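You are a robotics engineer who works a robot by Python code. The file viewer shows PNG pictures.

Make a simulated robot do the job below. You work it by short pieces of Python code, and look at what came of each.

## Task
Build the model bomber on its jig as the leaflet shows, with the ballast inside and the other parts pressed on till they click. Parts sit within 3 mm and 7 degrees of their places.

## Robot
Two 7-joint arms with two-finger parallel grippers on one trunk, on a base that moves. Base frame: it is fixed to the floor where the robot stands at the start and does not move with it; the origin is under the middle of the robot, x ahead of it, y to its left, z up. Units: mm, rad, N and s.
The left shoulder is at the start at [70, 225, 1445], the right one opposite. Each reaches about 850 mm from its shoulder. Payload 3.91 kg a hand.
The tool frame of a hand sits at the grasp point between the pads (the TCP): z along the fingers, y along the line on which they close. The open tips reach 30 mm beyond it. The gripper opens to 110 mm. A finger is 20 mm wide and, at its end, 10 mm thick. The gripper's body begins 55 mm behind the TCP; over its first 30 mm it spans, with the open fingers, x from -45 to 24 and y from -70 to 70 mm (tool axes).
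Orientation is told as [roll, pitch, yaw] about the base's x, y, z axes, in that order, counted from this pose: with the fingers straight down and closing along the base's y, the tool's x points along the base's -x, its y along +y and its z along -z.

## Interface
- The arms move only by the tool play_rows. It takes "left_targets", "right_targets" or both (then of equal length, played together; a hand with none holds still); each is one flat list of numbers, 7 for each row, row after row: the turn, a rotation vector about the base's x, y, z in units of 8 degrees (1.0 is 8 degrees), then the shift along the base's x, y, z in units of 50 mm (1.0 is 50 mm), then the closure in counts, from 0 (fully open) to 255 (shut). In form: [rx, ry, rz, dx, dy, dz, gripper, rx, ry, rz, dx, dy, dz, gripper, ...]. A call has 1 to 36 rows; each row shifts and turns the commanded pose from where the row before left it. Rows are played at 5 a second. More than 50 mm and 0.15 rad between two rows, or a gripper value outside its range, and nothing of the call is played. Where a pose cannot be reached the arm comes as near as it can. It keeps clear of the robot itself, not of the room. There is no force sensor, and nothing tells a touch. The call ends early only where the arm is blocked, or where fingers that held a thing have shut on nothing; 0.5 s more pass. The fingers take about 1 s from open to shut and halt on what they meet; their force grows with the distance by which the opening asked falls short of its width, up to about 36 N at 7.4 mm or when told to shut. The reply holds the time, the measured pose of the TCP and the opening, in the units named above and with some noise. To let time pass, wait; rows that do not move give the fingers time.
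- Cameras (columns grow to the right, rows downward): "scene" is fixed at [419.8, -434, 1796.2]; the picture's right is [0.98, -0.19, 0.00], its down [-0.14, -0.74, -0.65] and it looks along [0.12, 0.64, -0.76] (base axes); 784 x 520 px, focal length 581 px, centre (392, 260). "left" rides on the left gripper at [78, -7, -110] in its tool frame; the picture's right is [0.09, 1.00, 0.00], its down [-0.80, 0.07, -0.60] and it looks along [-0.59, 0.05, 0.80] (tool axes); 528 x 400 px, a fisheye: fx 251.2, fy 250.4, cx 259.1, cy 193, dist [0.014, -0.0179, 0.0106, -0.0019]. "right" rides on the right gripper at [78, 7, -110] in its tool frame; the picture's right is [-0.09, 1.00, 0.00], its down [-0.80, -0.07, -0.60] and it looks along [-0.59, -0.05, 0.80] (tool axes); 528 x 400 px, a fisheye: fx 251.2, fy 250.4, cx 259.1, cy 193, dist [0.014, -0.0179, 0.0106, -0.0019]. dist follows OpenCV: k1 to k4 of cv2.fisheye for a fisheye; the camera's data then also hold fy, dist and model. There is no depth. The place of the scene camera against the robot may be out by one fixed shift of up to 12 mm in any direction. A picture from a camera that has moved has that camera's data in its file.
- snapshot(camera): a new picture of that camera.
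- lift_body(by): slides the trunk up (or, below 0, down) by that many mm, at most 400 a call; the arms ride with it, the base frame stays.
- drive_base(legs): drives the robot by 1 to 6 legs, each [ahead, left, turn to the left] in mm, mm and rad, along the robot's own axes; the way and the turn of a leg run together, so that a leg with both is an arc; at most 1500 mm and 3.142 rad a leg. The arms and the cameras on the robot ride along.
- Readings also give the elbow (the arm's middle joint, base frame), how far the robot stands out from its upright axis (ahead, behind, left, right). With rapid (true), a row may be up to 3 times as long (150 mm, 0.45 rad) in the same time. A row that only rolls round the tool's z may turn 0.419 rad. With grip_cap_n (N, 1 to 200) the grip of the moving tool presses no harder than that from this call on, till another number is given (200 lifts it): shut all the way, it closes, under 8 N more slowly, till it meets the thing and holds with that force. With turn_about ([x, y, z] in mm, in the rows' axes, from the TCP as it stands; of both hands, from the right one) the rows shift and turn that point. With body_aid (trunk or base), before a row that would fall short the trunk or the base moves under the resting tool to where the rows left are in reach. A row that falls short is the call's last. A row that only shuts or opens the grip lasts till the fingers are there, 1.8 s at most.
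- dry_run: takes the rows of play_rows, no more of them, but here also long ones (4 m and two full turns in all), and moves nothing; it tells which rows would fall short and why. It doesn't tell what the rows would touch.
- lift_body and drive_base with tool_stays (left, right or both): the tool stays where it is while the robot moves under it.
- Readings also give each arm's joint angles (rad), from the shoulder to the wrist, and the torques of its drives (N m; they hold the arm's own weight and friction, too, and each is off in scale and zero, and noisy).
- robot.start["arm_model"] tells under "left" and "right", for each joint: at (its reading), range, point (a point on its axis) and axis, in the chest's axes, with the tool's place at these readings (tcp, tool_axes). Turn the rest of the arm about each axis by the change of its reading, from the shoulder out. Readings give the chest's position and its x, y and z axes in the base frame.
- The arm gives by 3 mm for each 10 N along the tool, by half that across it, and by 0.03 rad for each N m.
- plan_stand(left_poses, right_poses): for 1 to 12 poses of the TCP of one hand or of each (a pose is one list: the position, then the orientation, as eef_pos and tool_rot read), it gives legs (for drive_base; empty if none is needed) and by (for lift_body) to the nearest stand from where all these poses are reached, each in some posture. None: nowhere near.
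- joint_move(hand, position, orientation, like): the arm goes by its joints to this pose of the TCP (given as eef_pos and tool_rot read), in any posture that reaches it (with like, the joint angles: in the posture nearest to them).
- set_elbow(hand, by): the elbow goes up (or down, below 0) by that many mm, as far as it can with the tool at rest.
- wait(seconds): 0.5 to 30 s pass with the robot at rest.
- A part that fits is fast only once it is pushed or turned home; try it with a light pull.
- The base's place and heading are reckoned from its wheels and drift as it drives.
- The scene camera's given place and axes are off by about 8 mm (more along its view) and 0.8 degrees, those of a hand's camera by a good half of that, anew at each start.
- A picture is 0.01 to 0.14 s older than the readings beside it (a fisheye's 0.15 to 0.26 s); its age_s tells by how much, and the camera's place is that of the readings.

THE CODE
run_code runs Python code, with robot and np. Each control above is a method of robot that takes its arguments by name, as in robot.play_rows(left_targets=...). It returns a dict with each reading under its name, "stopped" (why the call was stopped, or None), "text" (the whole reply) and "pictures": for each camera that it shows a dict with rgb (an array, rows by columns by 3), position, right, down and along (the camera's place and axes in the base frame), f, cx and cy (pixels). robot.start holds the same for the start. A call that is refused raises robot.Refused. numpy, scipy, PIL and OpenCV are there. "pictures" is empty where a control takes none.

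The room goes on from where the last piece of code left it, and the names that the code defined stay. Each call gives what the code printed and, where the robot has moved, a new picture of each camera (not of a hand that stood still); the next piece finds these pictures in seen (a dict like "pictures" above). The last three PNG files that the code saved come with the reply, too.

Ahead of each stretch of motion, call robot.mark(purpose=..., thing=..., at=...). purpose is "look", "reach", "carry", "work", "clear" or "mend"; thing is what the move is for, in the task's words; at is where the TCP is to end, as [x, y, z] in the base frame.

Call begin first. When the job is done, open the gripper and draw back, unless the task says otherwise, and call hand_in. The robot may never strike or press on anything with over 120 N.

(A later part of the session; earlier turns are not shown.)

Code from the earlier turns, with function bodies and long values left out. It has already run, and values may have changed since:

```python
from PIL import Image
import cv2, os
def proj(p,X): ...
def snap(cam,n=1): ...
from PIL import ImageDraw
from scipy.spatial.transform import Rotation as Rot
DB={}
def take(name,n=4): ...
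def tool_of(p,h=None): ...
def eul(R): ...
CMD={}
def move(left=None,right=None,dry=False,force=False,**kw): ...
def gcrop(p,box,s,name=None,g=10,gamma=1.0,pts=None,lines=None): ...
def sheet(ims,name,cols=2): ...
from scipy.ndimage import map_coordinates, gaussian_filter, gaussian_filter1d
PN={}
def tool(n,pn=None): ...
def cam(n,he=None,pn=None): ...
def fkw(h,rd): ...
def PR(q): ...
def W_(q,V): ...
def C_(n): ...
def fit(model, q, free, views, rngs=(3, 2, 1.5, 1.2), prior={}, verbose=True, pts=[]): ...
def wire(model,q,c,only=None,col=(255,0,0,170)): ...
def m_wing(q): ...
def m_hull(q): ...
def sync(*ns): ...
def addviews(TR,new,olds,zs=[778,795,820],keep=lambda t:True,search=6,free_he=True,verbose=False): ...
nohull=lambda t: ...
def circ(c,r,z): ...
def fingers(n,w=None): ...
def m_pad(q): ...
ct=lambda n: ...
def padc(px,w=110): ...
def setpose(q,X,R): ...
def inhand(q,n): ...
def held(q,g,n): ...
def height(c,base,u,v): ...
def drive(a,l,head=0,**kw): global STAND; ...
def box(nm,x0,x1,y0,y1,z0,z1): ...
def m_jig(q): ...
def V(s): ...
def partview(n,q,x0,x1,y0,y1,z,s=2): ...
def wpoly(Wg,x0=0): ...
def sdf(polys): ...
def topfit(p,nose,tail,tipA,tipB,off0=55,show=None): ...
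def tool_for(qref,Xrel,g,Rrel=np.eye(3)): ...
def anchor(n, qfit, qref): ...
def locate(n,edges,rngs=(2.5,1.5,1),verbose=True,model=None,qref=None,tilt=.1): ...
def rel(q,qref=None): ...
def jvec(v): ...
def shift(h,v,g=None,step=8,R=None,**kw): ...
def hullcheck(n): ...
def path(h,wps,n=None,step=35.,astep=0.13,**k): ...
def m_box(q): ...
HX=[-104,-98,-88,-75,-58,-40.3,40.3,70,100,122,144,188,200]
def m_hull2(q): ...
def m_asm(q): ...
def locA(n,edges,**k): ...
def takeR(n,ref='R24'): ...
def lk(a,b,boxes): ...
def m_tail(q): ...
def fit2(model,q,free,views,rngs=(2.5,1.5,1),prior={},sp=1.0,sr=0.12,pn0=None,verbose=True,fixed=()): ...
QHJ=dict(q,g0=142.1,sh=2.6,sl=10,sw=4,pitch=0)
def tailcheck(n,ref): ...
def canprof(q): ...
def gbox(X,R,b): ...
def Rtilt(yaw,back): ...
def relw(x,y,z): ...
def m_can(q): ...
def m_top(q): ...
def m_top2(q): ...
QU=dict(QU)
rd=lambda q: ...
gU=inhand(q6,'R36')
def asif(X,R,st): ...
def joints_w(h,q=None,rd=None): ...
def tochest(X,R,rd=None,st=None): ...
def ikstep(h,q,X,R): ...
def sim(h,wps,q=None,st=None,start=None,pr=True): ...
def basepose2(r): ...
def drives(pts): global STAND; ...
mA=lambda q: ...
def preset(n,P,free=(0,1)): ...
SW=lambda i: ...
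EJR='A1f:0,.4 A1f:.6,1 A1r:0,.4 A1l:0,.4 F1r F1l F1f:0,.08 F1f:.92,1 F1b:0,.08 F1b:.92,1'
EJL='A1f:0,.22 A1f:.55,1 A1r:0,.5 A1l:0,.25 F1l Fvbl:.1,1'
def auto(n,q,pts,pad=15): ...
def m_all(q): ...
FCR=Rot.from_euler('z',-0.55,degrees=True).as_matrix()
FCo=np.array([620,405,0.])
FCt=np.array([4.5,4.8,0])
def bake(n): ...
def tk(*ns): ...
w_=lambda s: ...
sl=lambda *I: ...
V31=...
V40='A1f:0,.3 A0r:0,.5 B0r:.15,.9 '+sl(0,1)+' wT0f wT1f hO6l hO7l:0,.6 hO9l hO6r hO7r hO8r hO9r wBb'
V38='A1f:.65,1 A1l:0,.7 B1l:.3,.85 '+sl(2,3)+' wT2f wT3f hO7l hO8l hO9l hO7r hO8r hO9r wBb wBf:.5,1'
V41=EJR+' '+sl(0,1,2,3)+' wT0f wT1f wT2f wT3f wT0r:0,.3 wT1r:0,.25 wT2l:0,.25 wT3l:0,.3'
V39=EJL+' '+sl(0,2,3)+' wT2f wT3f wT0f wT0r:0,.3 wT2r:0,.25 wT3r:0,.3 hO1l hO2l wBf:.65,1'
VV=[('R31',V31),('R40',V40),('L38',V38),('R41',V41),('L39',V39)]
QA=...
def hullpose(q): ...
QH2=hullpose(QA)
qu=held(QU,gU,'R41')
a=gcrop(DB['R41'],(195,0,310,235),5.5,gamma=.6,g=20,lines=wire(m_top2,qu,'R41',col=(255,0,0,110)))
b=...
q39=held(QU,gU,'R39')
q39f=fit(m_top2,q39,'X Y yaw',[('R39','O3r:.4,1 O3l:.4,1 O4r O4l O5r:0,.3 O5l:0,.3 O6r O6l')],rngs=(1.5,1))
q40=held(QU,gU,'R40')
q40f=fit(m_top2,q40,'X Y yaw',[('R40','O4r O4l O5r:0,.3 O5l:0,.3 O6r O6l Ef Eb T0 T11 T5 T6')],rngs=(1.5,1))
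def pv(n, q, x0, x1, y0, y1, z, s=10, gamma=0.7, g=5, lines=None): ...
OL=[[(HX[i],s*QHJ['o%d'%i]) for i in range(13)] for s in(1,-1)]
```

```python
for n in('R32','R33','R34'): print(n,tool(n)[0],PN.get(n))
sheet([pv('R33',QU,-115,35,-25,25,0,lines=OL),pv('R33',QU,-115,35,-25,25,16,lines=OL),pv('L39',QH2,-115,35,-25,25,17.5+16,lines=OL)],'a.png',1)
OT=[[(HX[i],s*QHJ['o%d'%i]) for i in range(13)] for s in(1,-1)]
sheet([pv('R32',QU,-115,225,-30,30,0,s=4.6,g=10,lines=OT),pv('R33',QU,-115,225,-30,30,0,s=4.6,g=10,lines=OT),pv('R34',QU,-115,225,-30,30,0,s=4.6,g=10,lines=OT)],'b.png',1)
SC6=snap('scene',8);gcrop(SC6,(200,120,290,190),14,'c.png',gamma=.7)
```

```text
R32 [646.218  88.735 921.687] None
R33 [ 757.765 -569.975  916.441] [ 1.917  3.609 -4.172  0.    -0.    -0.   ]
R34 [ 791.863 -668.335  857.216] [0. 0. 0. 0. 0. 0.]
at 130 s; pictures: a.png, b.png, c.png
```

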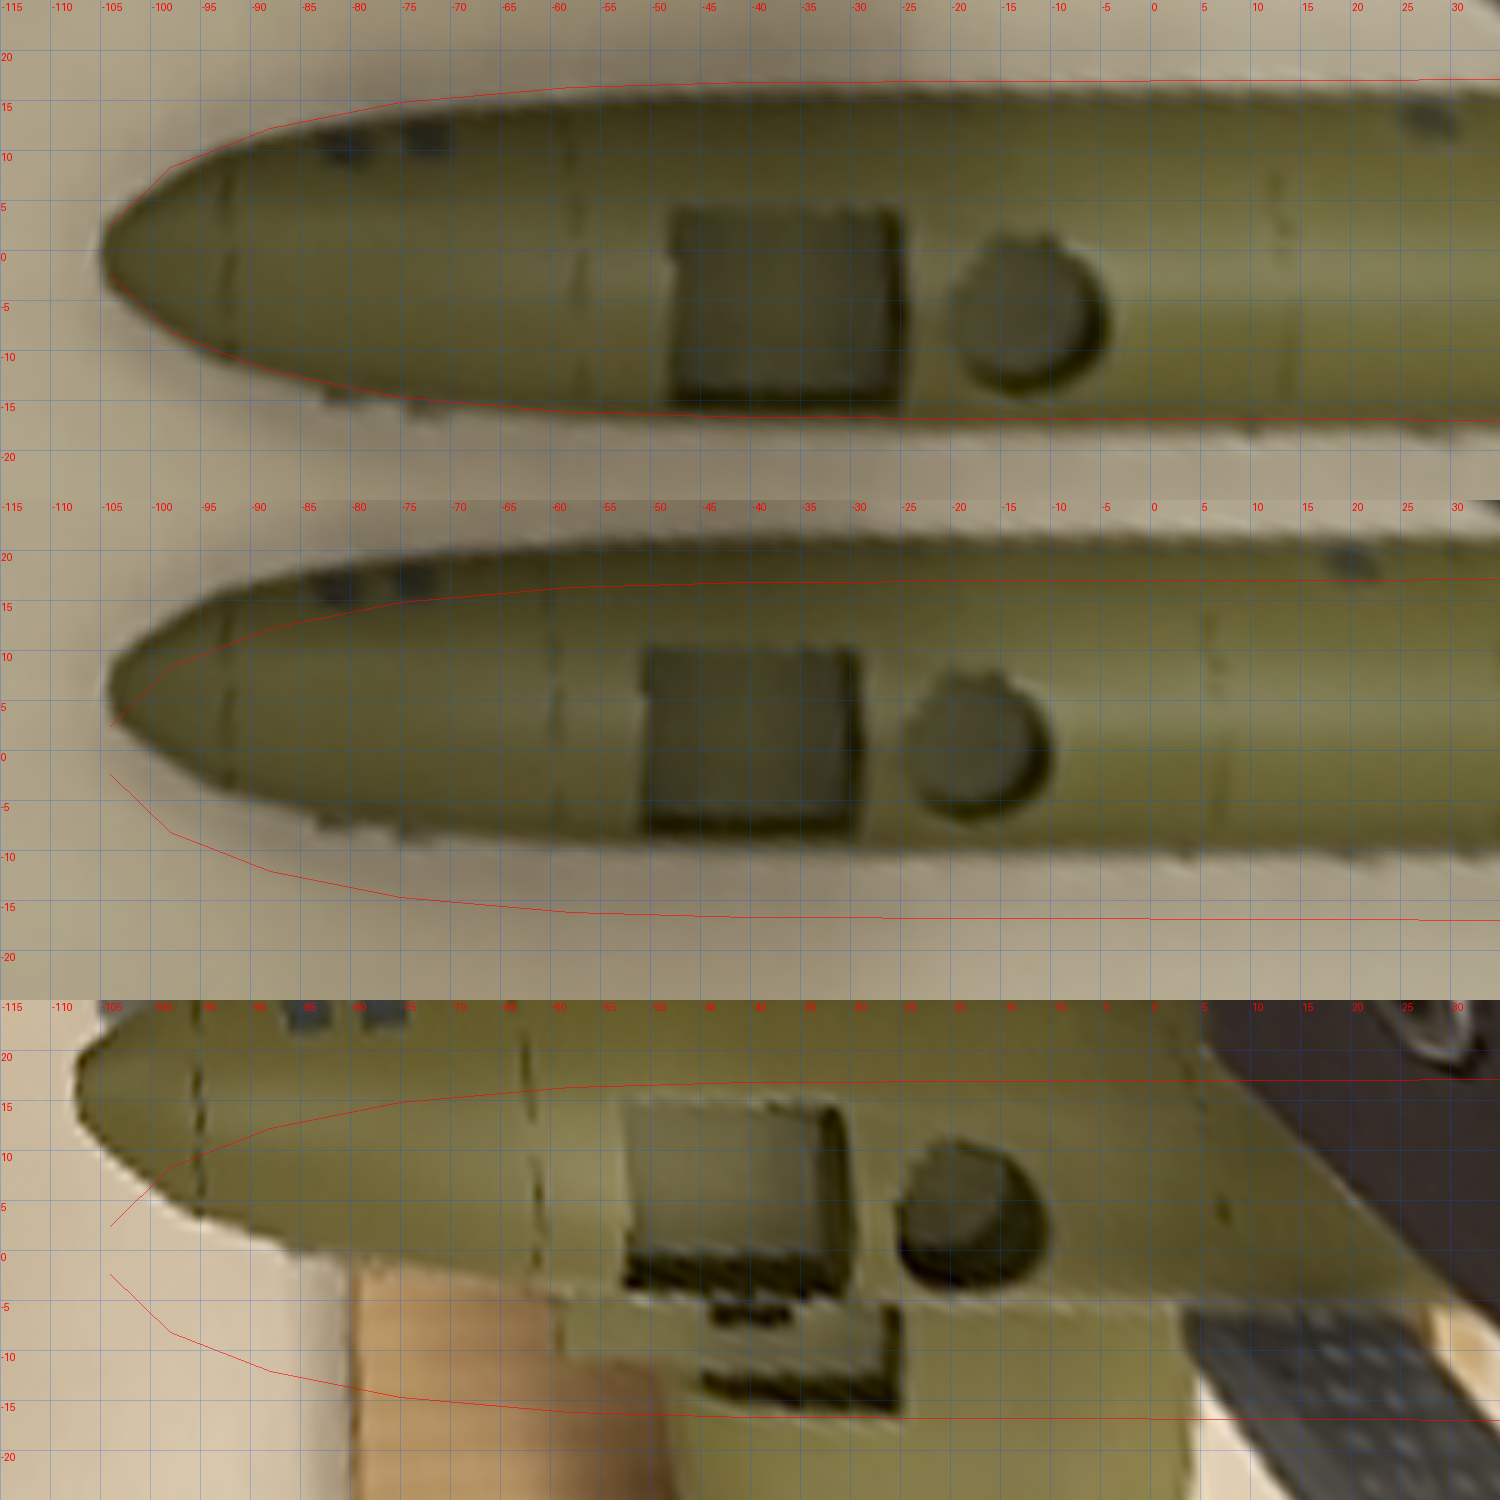

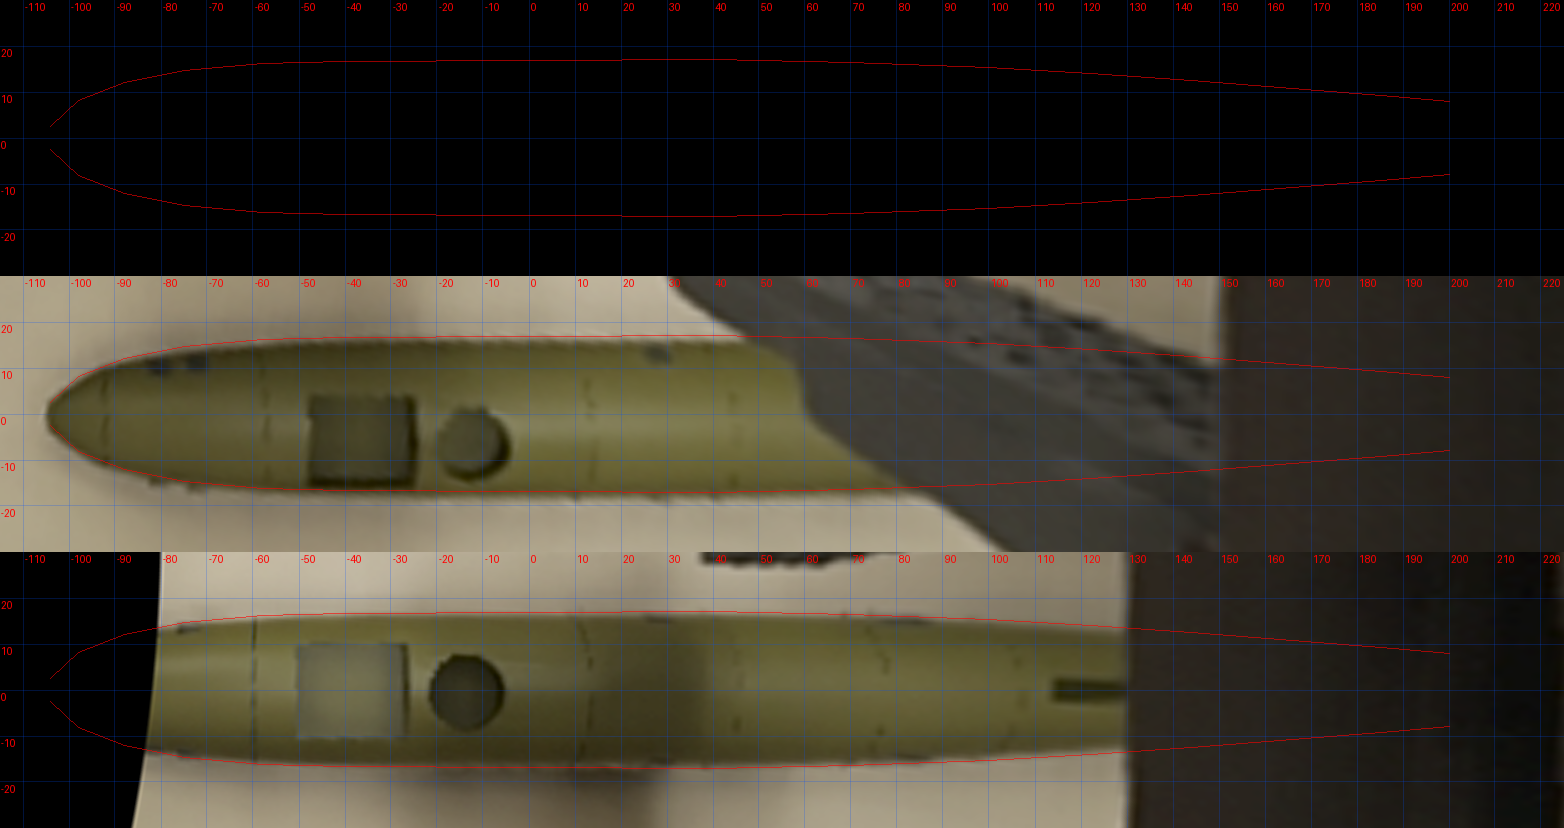

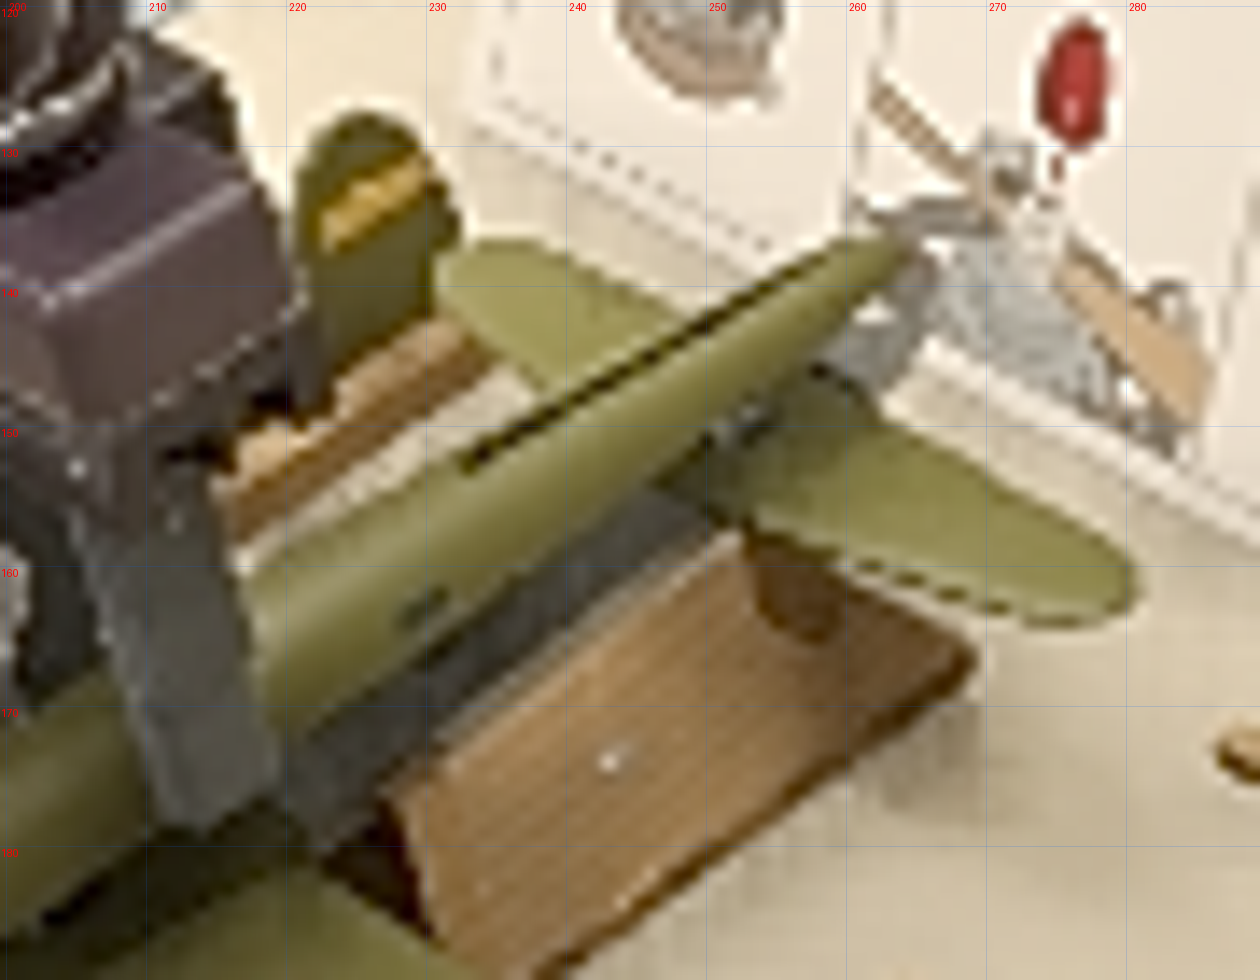

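```python
sheet([pv('R41',QH2,-85,15,-20,22,34,s=15),pv('L39',QH2,-85,15,-20,22,34,s=15)],'a.png',1)
a=gcrop(DB['R41'],(210,0,285,125),10,gamma=.6,g=5);b=gcrop(DB['L39'],(55,90,105,190),12.5,gamma=.6,g=5);sheet([a,b],'b.png')
```

```text
at 130 s; pictures: a.png, b.png
```

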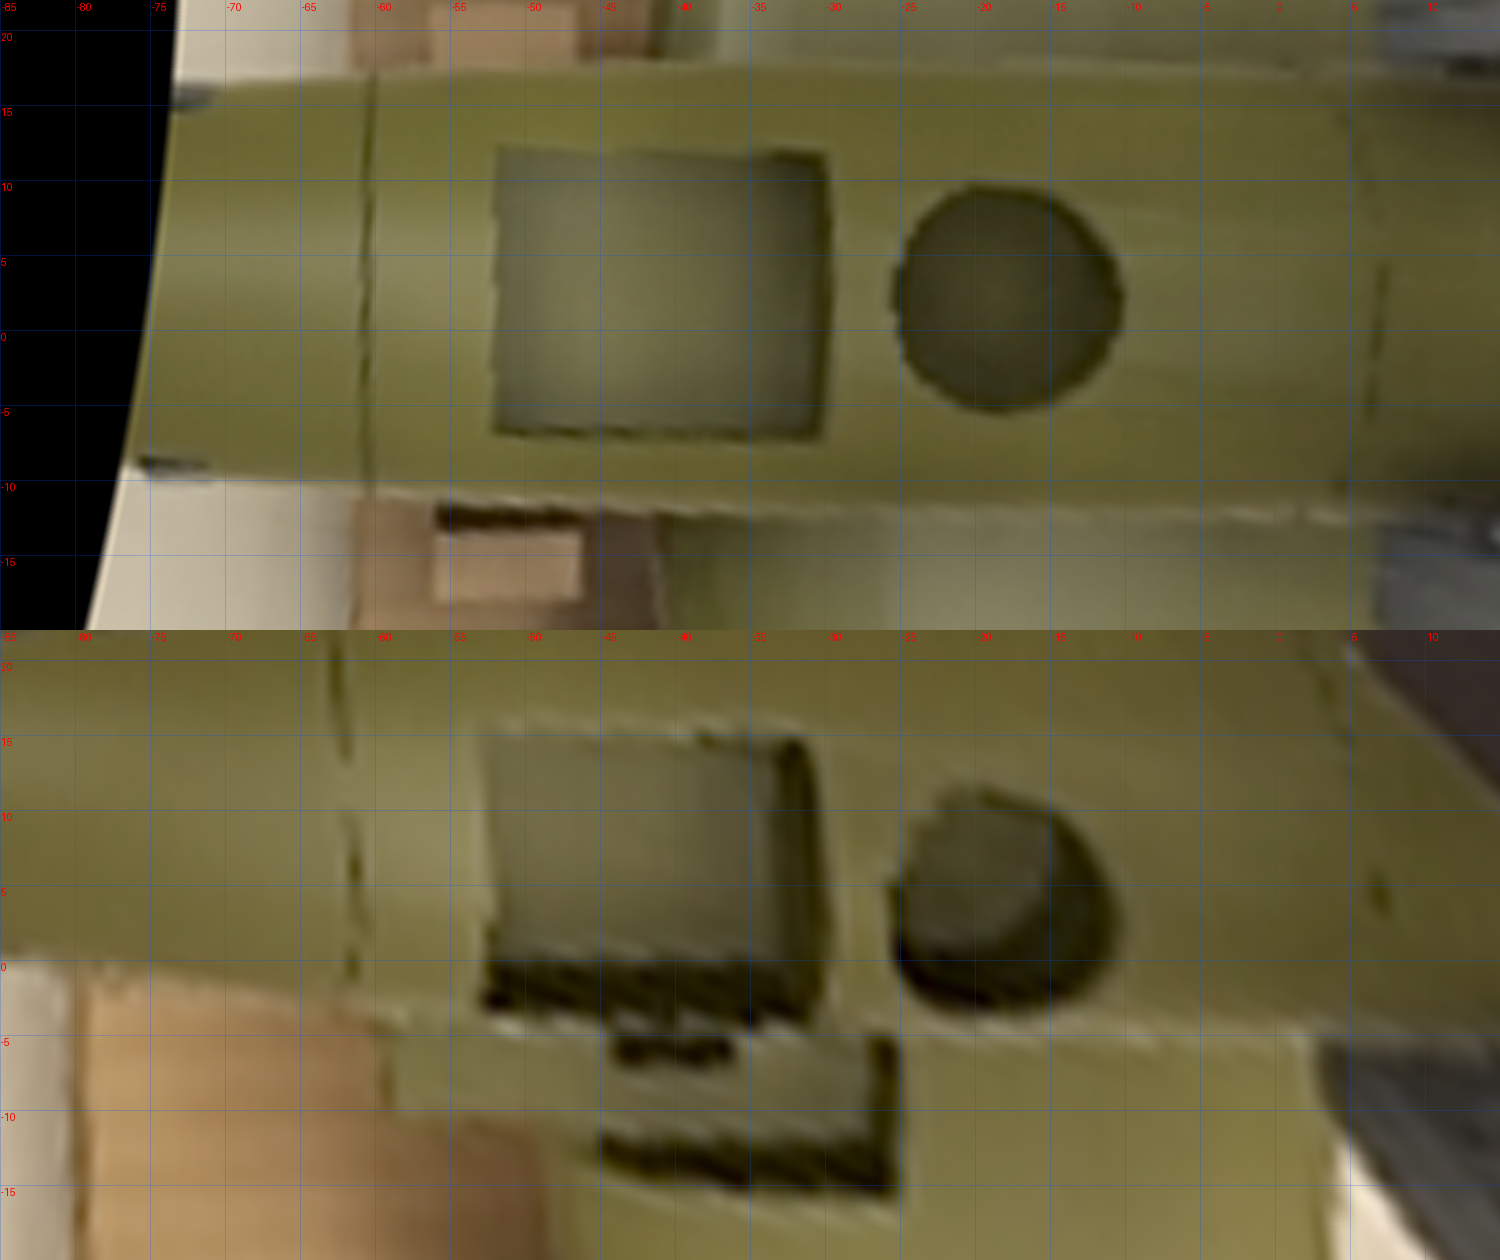

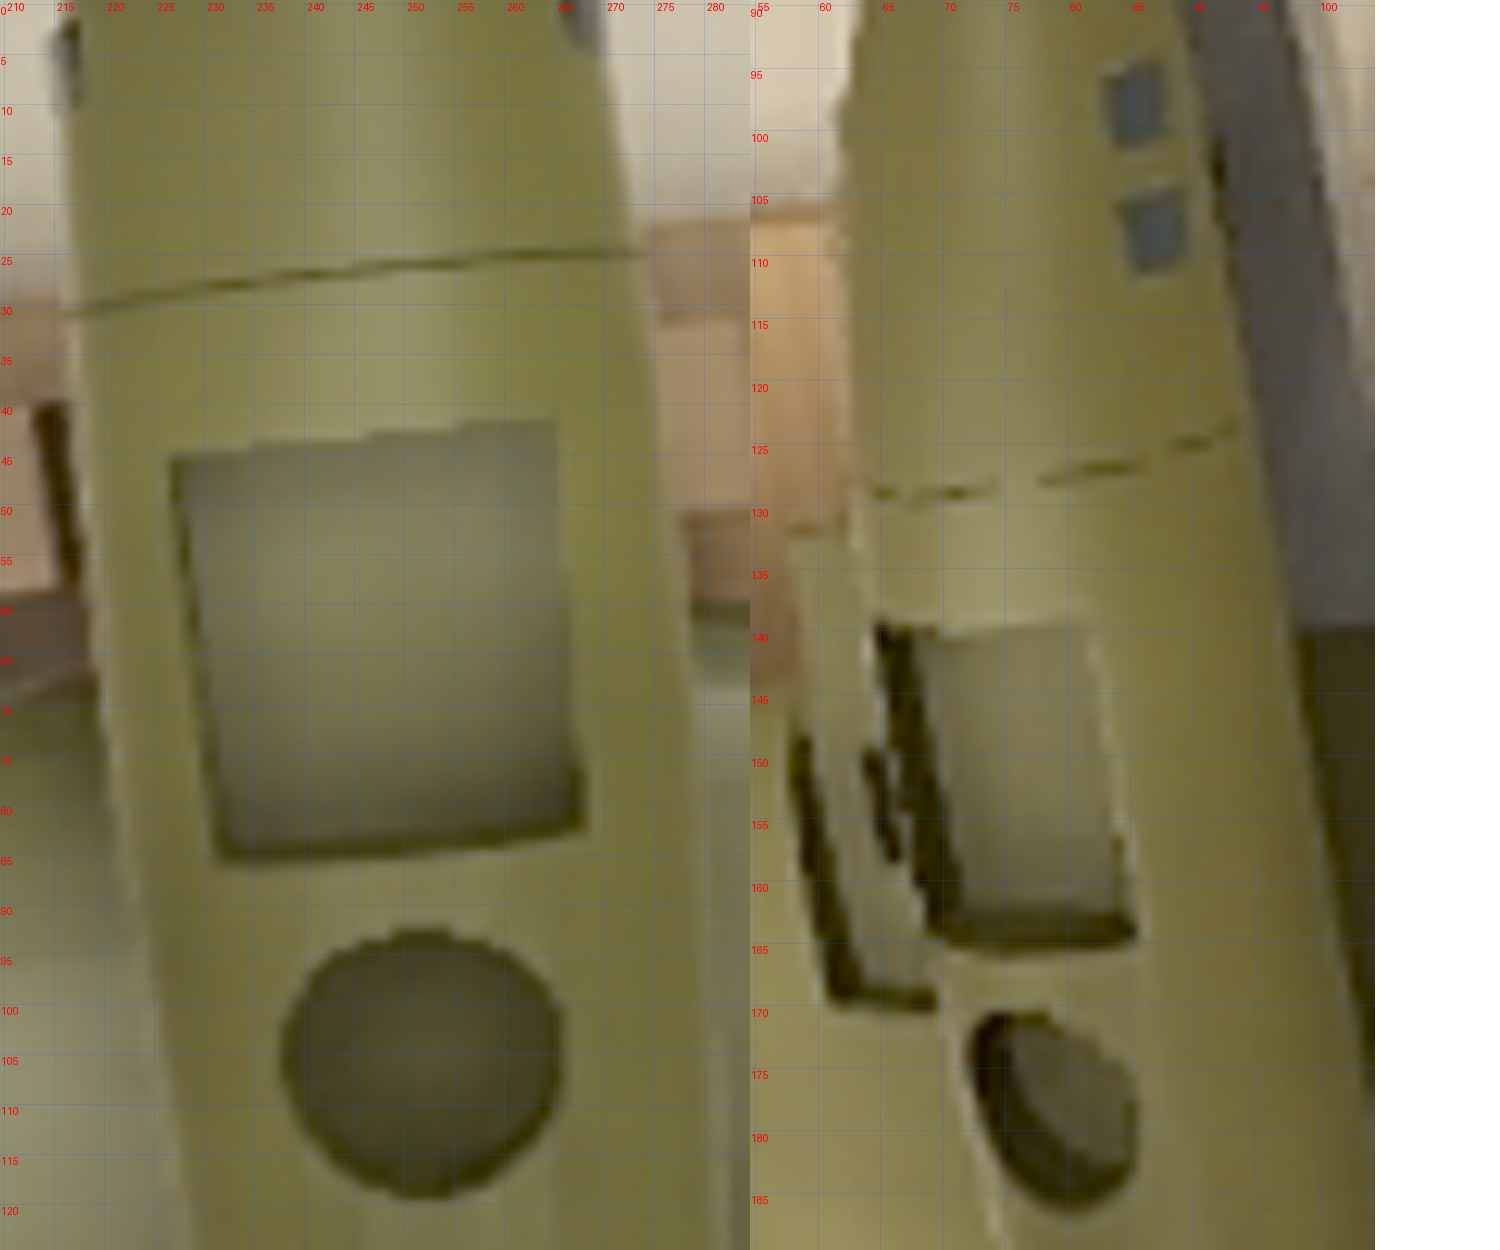

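```python
for k in('c0','c1','tx','f0','f1'): QU[k]+=1.5
gU=(gU[0]+[1.45,0.03,0.4],gU[1])
print(rel(held(QU,gU,'R41'),QH2))
sync('R41')
Xh,Rh=tool_for(QH2,(0,0,9),gU,Rot.from_euler('y',0.25,degrees=True).as_matrix());print(Xh-CMD['right'][0],eul(Rh),eul(CMD['right'][1]))
r=move(right=[(Xh,Rh,None)],step=8)
tk('R42');takeR('L40','L39')
def locAll(n,edges,rngs=(2,1.5,1),**k): fit2(m_all,QA,'hx',[(n,edges)],rngs=rngs,sp=2,sr=.15,prior=dict(hx=1e-3),**k)
PN['R42']=PN['R41'].copy();locAll('R42',V41)
qu=held(QU,gU,'R42');print('held',rel(qu,QH2));z=rel(qu,QH2)[0][2]
lk('R41','R42',dict(rec=(228,38,268,125)))
sheet([pv('L40',QH2,-115,35,-25,25,0,lines=OL),pv('L40',QH2,-115,35,-25,25,z,lines=OL)],'a.png',1)
gcrop(DB['R42'],(80,0,430,230),4.6,'b.png',gamma=.7,g=20,lines=wire(m_all,QA,'R42',col=(255,0,0,90)))
```

```text
(array([-2.53,  1.77, 17.84]), array([-0.51,  0.27, -0.55]))
sync right [-1.03  1.2  -1.41] [-0.15  0.42 -0.54]
[ 2.442 -1.839 -8.842] [ 0.285  0.502 -1.816] [-0.231  0.528 -2.364]
3 rows: every row is in reach
right t=131.0 cmd [642.8 408.5 875.3] [ 0.29  0.5  -1.82] | read [640.2 405.3 876.8] w 31.9
   q [0.023, -0.01, -0.557, 1.384, -0.052, -1.405, 0.853] tau [5.81, -4.35, 0.79, 10.41, 0.13, -0.1, 0.01] elb [ 392.  152. 1147.] trunk 0.0
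EXTRA ["right joints allow a turn about the tool's z of: [1.396, -6.283]"]
hx=-60.16(0.00)
  rms 0.37 off: [('R42', 'F1f', 0.63), ('R42', 'F1f', 0.58), ('R42', 'F1b', -0.68), ('R42', 'wT2f', 0.67), ('R42', 'wT1r', 0.45)]
   R42 [ 0.87  0.87 -0.34] [0.05 0.13 0.02]
held (array([3.31, 0.28, 9.66]), array([0.1 , 0.02, 0.07]))
rec [ 0.04 -0.  ] |
at 131 s; pictures: scene, right, a.png, b.png
```

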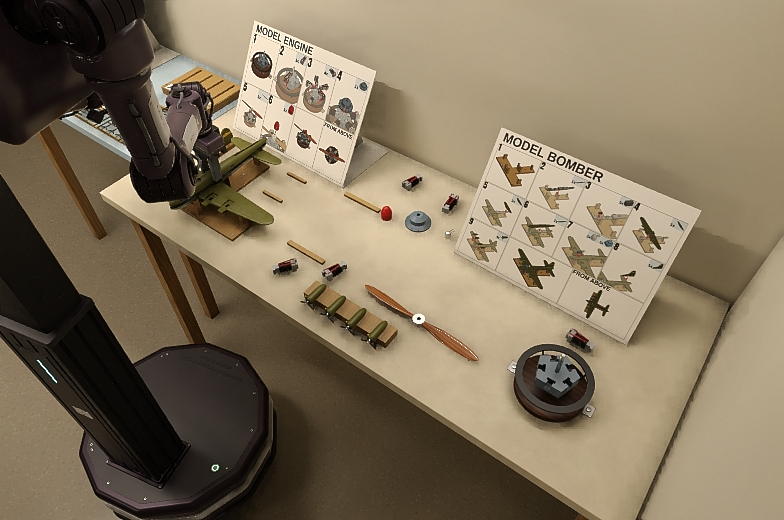

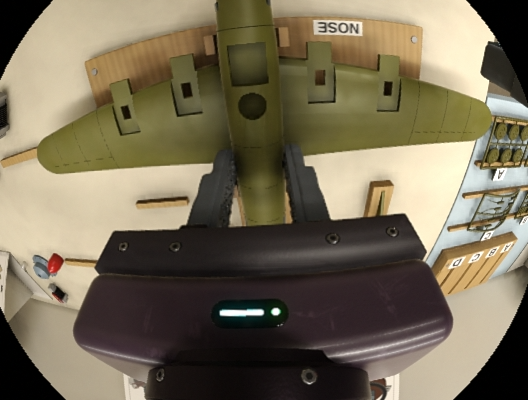

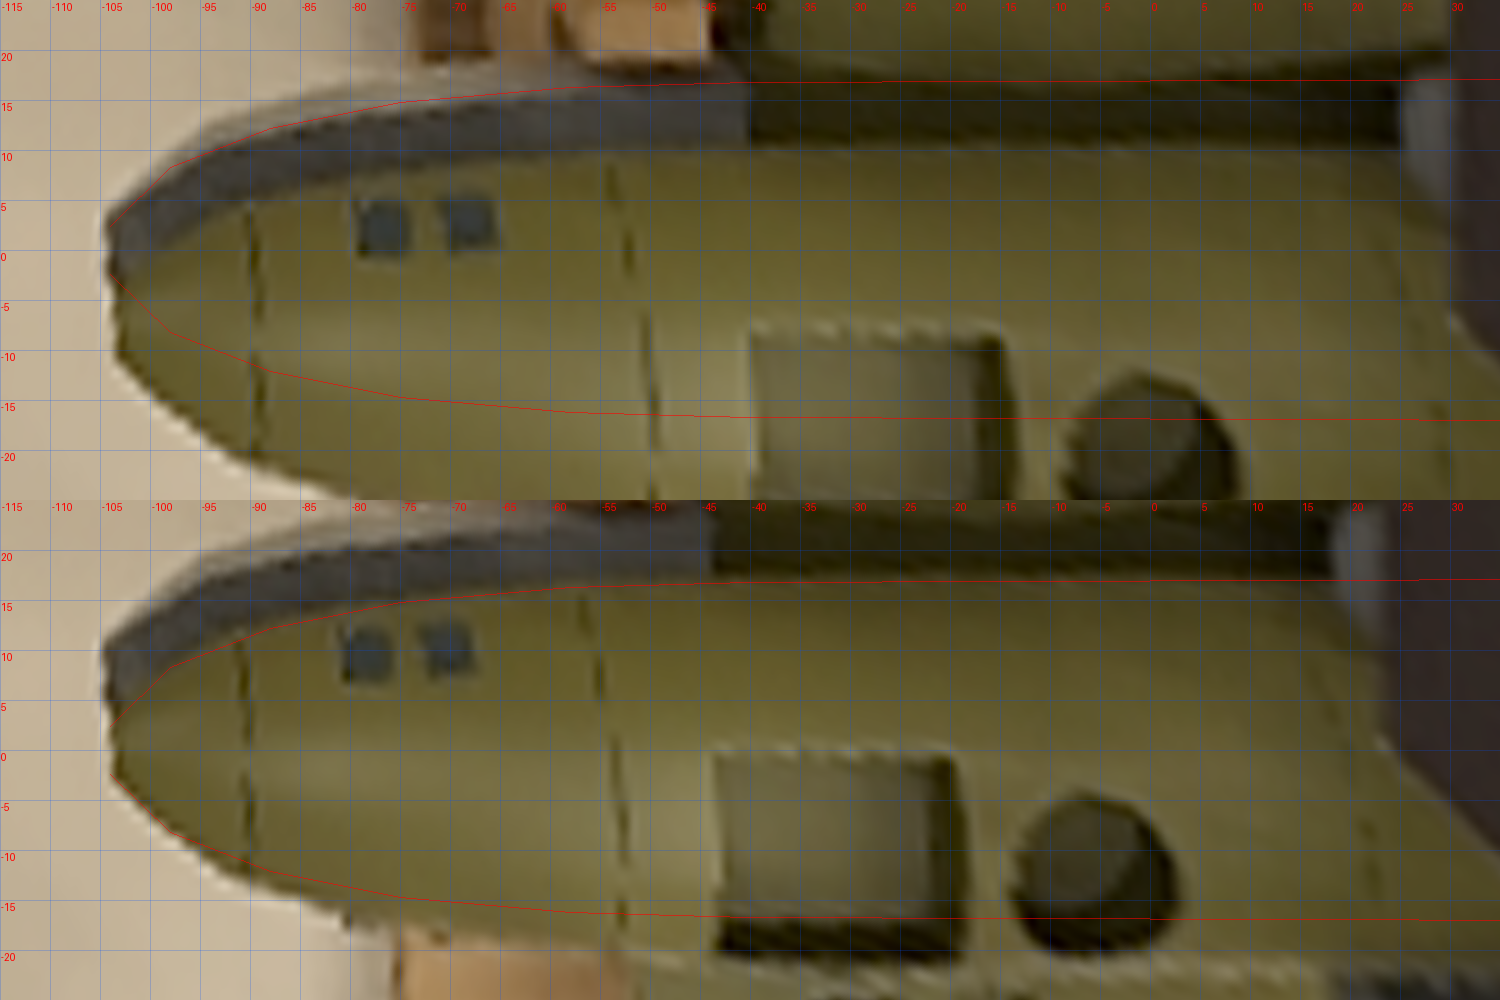

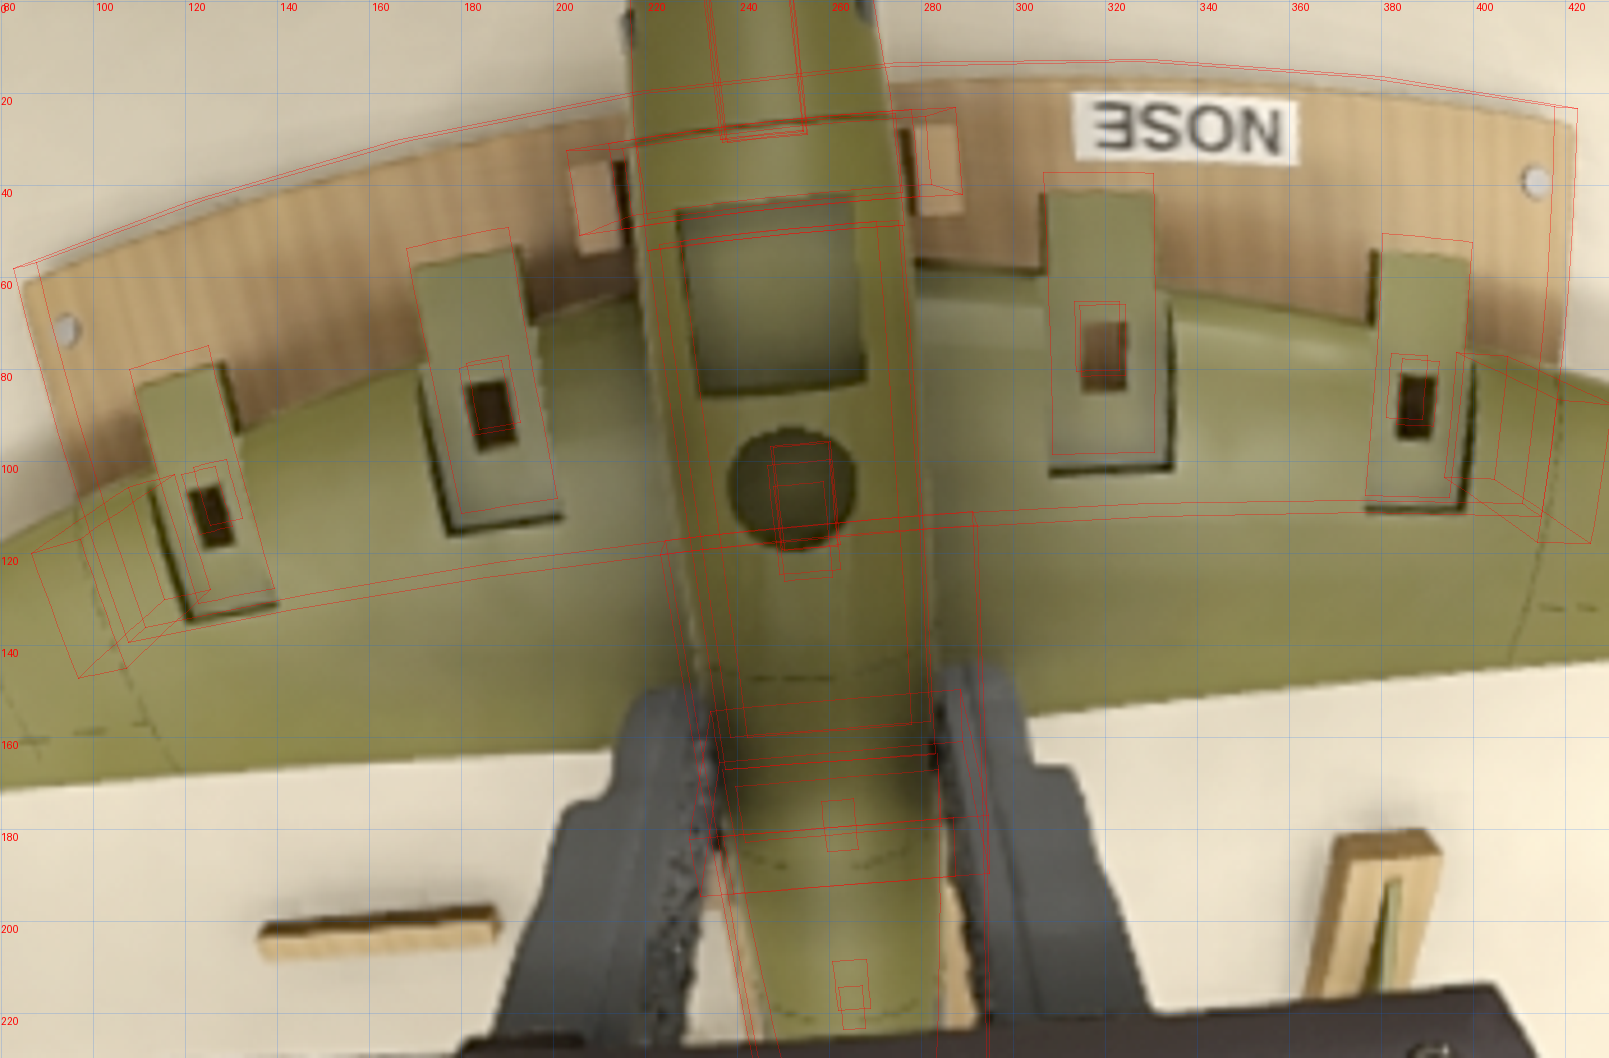

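```python
def edgescore(n,model,q,edges,pn):
    c=cam(n,None,pn);M=model(q);G=_grad(n);P=[];Q=[]
    for e in edges.split():
        e=e.rstrip('+-');e,_,rg=e.partition(':');t0,t1=[float(v) for v in rg.split(',')] if rg else (0,1)
        a,b=np.array(M[e],float);ts=t0+(t1-t0)*np.array([.25,.5,.75]);P.append(a+(b-a)*ts[:,None]);Q.append(a+(b-a)*(ts[:,None]+.01))
    uv=proj(c,W_(q,np.concatenate(P)));d=proj(c,W_(q,np.concatenate(Q)))-uv;d/=np.linalg.norm(d,axis=1)[:,None]
    gx,gy=[map_coordinates(g,[uv[:,1],uv[:,0]],order=1) for g in G];return np.sqrt(np.abs(-gx*d[:,1]+gy*d[:,0])).sum()
_G={}
def _grad(n):
    if n not in _G:
        I=cv2.GaussianBlur(cv2.cvtColor(DB[n]['rgb'],cv2.COLOR_RGB2GRAY).astype(np.float32),(0,0),.8);_G[n]=(cv2.Sobel(I,cv2.CV_32F,1,0),cv2.Sobel(I,cv2.CV_32F,0,1))
    return _G[n]
def loc(n,edges,rng=4,zr=(-1.5,0,1.5),verbose=True):
    M=m_all(QA);mm=lambda q:M;base=np.r_[0,0,0,PNR[DB[n]['hand']]]
    best=max((edgescore(n,mm,QA,edges,base+[x,y,z,0,0,0]),x,y,z) for x in np.arange(-rng,rng+.1,.7) for y in np.arange(-rng,rng+.1,.7) for z in zr)
    PN[n]=base+np.r_[best[1:],0,0,0];fit2(mm,QA,'hx',[(n,edges)],rngs=(1.5,1.2,1),sp=1.5,sr=.13,pn0=base,prior=dict(hx=1),verbose=verbose)
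PNR=dict(left=np.zeros(3),right=np.radians([0,.15,0]))
loc('R42',V41)
qu=held(QU,gU,'R42');print('held',rel(qu,QH2));z=rel(qu,QH2)[0][2]
gcrop(DB['R42'],(80,0,430,230),4.6,'b.png',gamma=.7,g=20,lines=wire(m_all,QA,'R42',col=(255,0,0,90)))
SC7=snap('scene',8);gcrop(SC7,(200,120,290,190),14,'c.png',gamma=.7)
```

```text
hx=-60.16(1.00)
  rms 0.28 off: []
   R42 [-1.5   0.82 -0.6 ] [ 0.07  0.35 -0.07]
held (array([0.82, 0.21, 9.5 ]), array([ 0.12,  0.24, -0.02]))
at 131 s; pictures: b.png, c.png
```

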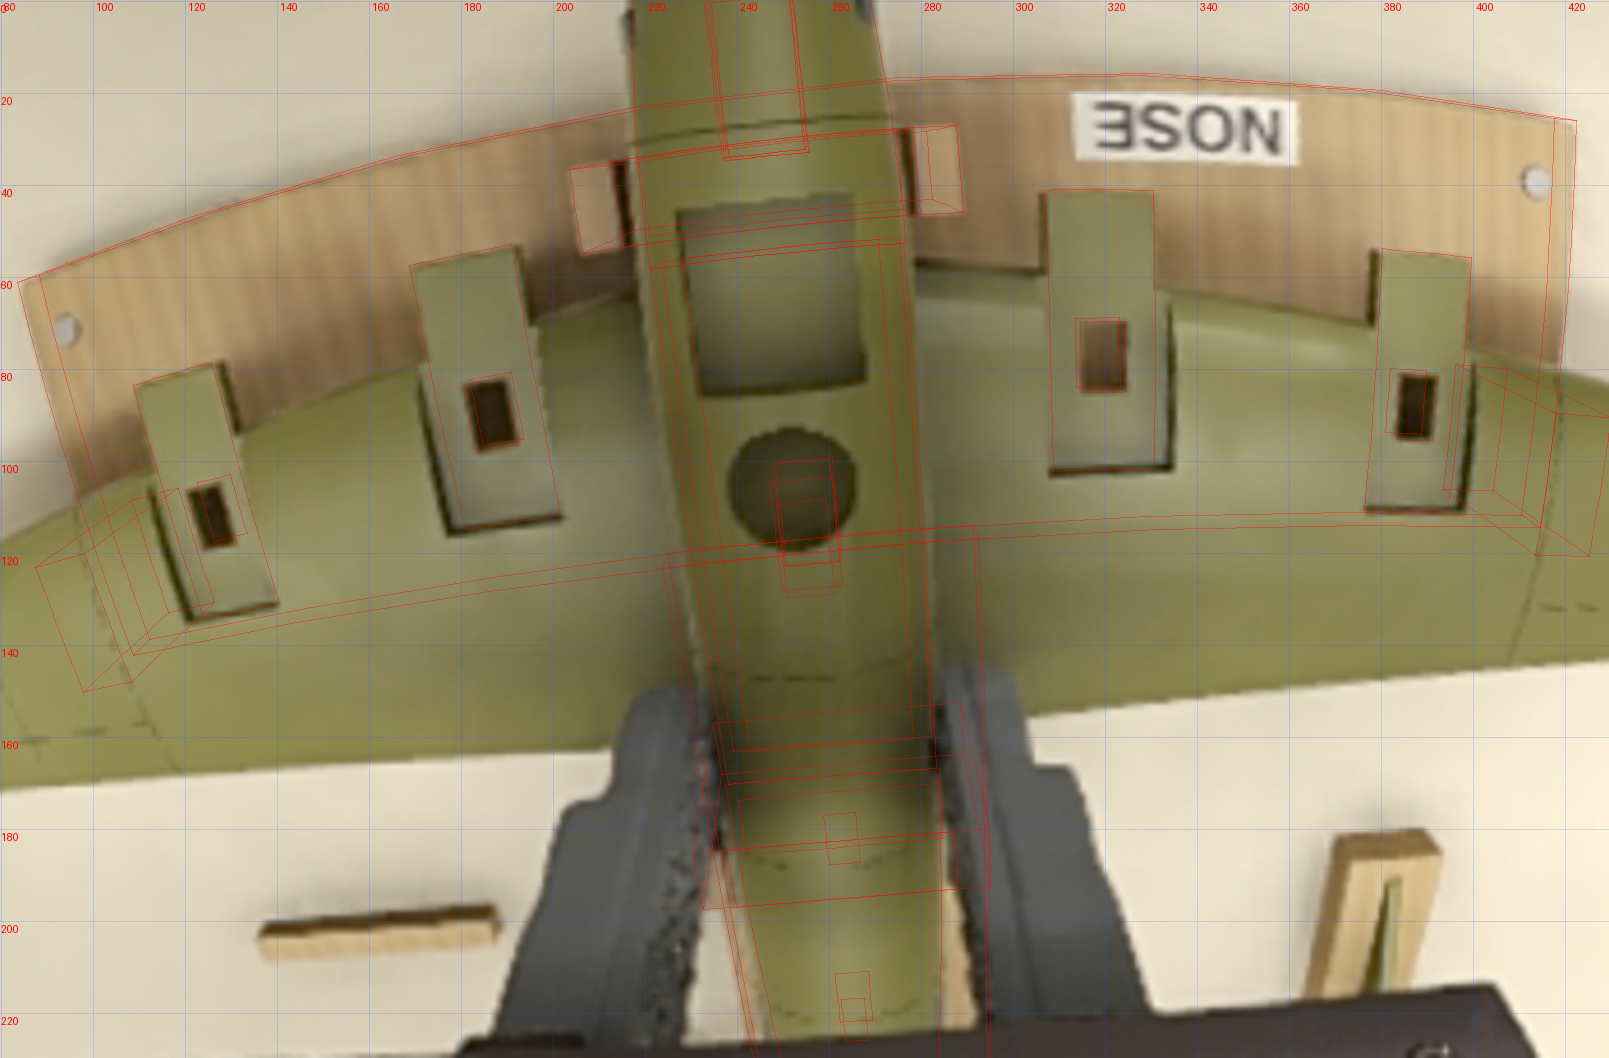

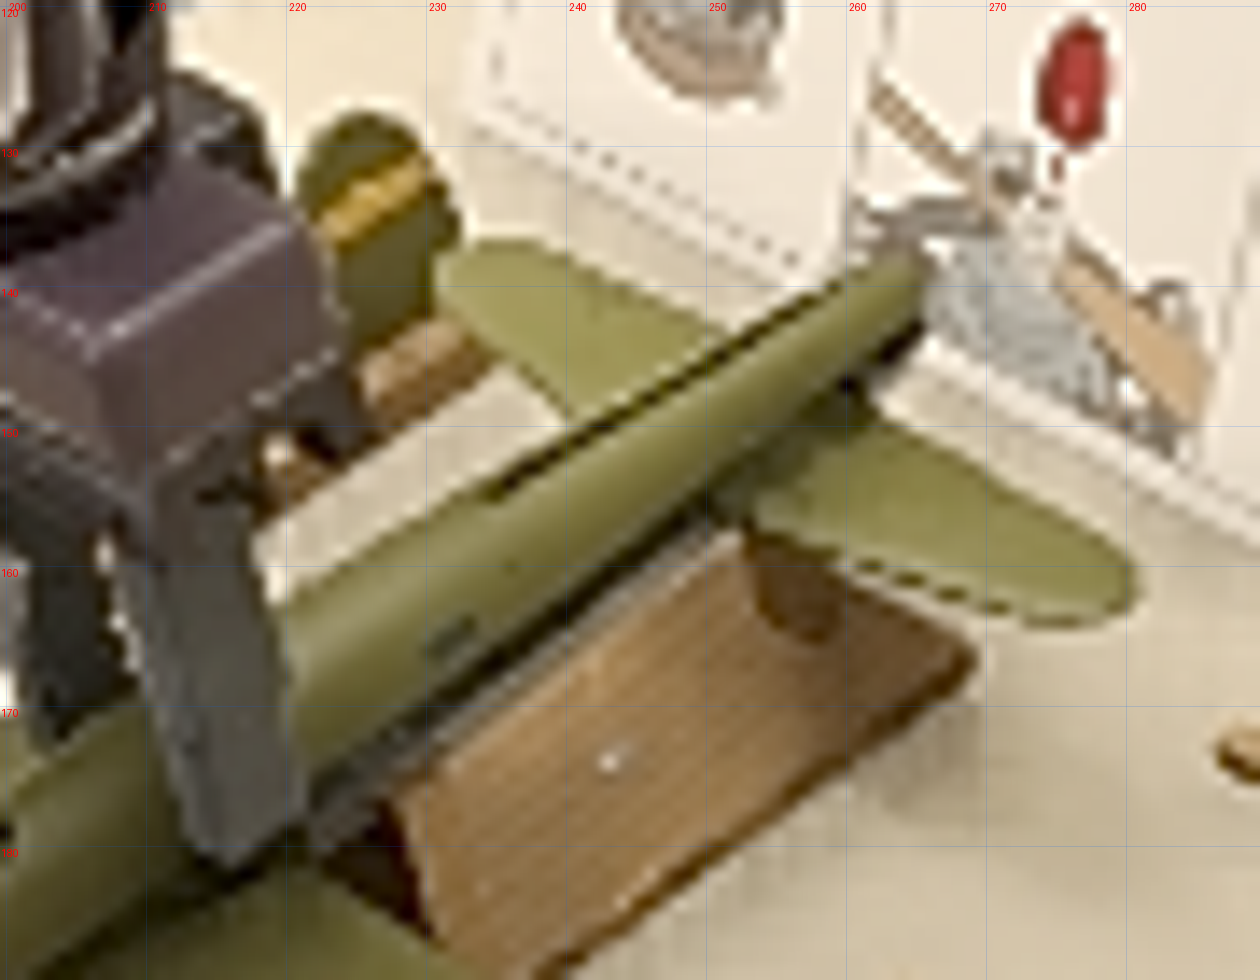

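```python
c=CMD['right'][0].copy()
r=move(right=[(c+jvec((-0.75,-0.15,-2)),None,None),(c+jvec((-0.85,-0.15,-11)),None,None)],step=2.5)
tk('R43');takeR('L41','L39');loc('R43',V41)
qu=held(QU,gU,'R43');print('held',rel(qu,QH2));z=rel(qu,QH2)[0][2]
lk('R42','R43',dict(rec=(228,38,268,125),line=(222,20,268,34),rear=(242,200,278,224)))
lk('L40','L41',dict(s2=(130,146,146,166),s3=(182,156,198,176),s0=(30,150,46,176),nose=(155,100,196,118)))
sheet([pv('L41',QH2,-115,35,-25,25,0,lines=OL),pv('L41',QH2,-115,35,-25,25,z,lines=OL)],'a.png',1)
SC8=snap('scene',8);gcrop(SC8,(200,120,290,190),14,'c.png',gamma=.7)
```

```text
6 rows: every row is in reach
right t=132.9 cmd [642.  408.4 864.3] [ 0.29  0.5  -1.82] | read [638.9 405.3 869.1] w 31.9
   q [0.037, -0.016, -0.56, 1.344, -0.047, -1.384, 0.853] tau [5.91, -4.68, 1.48, 8.85, 0.18, 0.67, -0.03] elb [ 398.  157. 1147.] trunk 0.0
EXTRA ["right joints allow a turn about the tool's z of: [1.222, -6.283]"]
hx=-60.16(1.00)
  rms 0.29 off: [('R43', 'F1r', -0.5), ('R43', 'F1f', 0.81), ('R43', 'F1f', 0.92), ('R43', 'F1b', 0.51), ('R43', 'F1b', 0.67)]
   R43 [-0.59  0.53 -0.75] [0.04 0.2  0.07]
held (array([0.33, 0.32, 1.31]), array([-0.13,  0.18,  0.  ]))
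rec [-0.03  0.  ] | line [0.01 0.01] | rear [0.31 0.01] | 
s2 [0.36 0.73] | s3 [0.29 0.93] | s0 [0.24 0.31] | nose [0.21 0.24] |
at 133 s; pictures: scene, right, a.png, c.png
```

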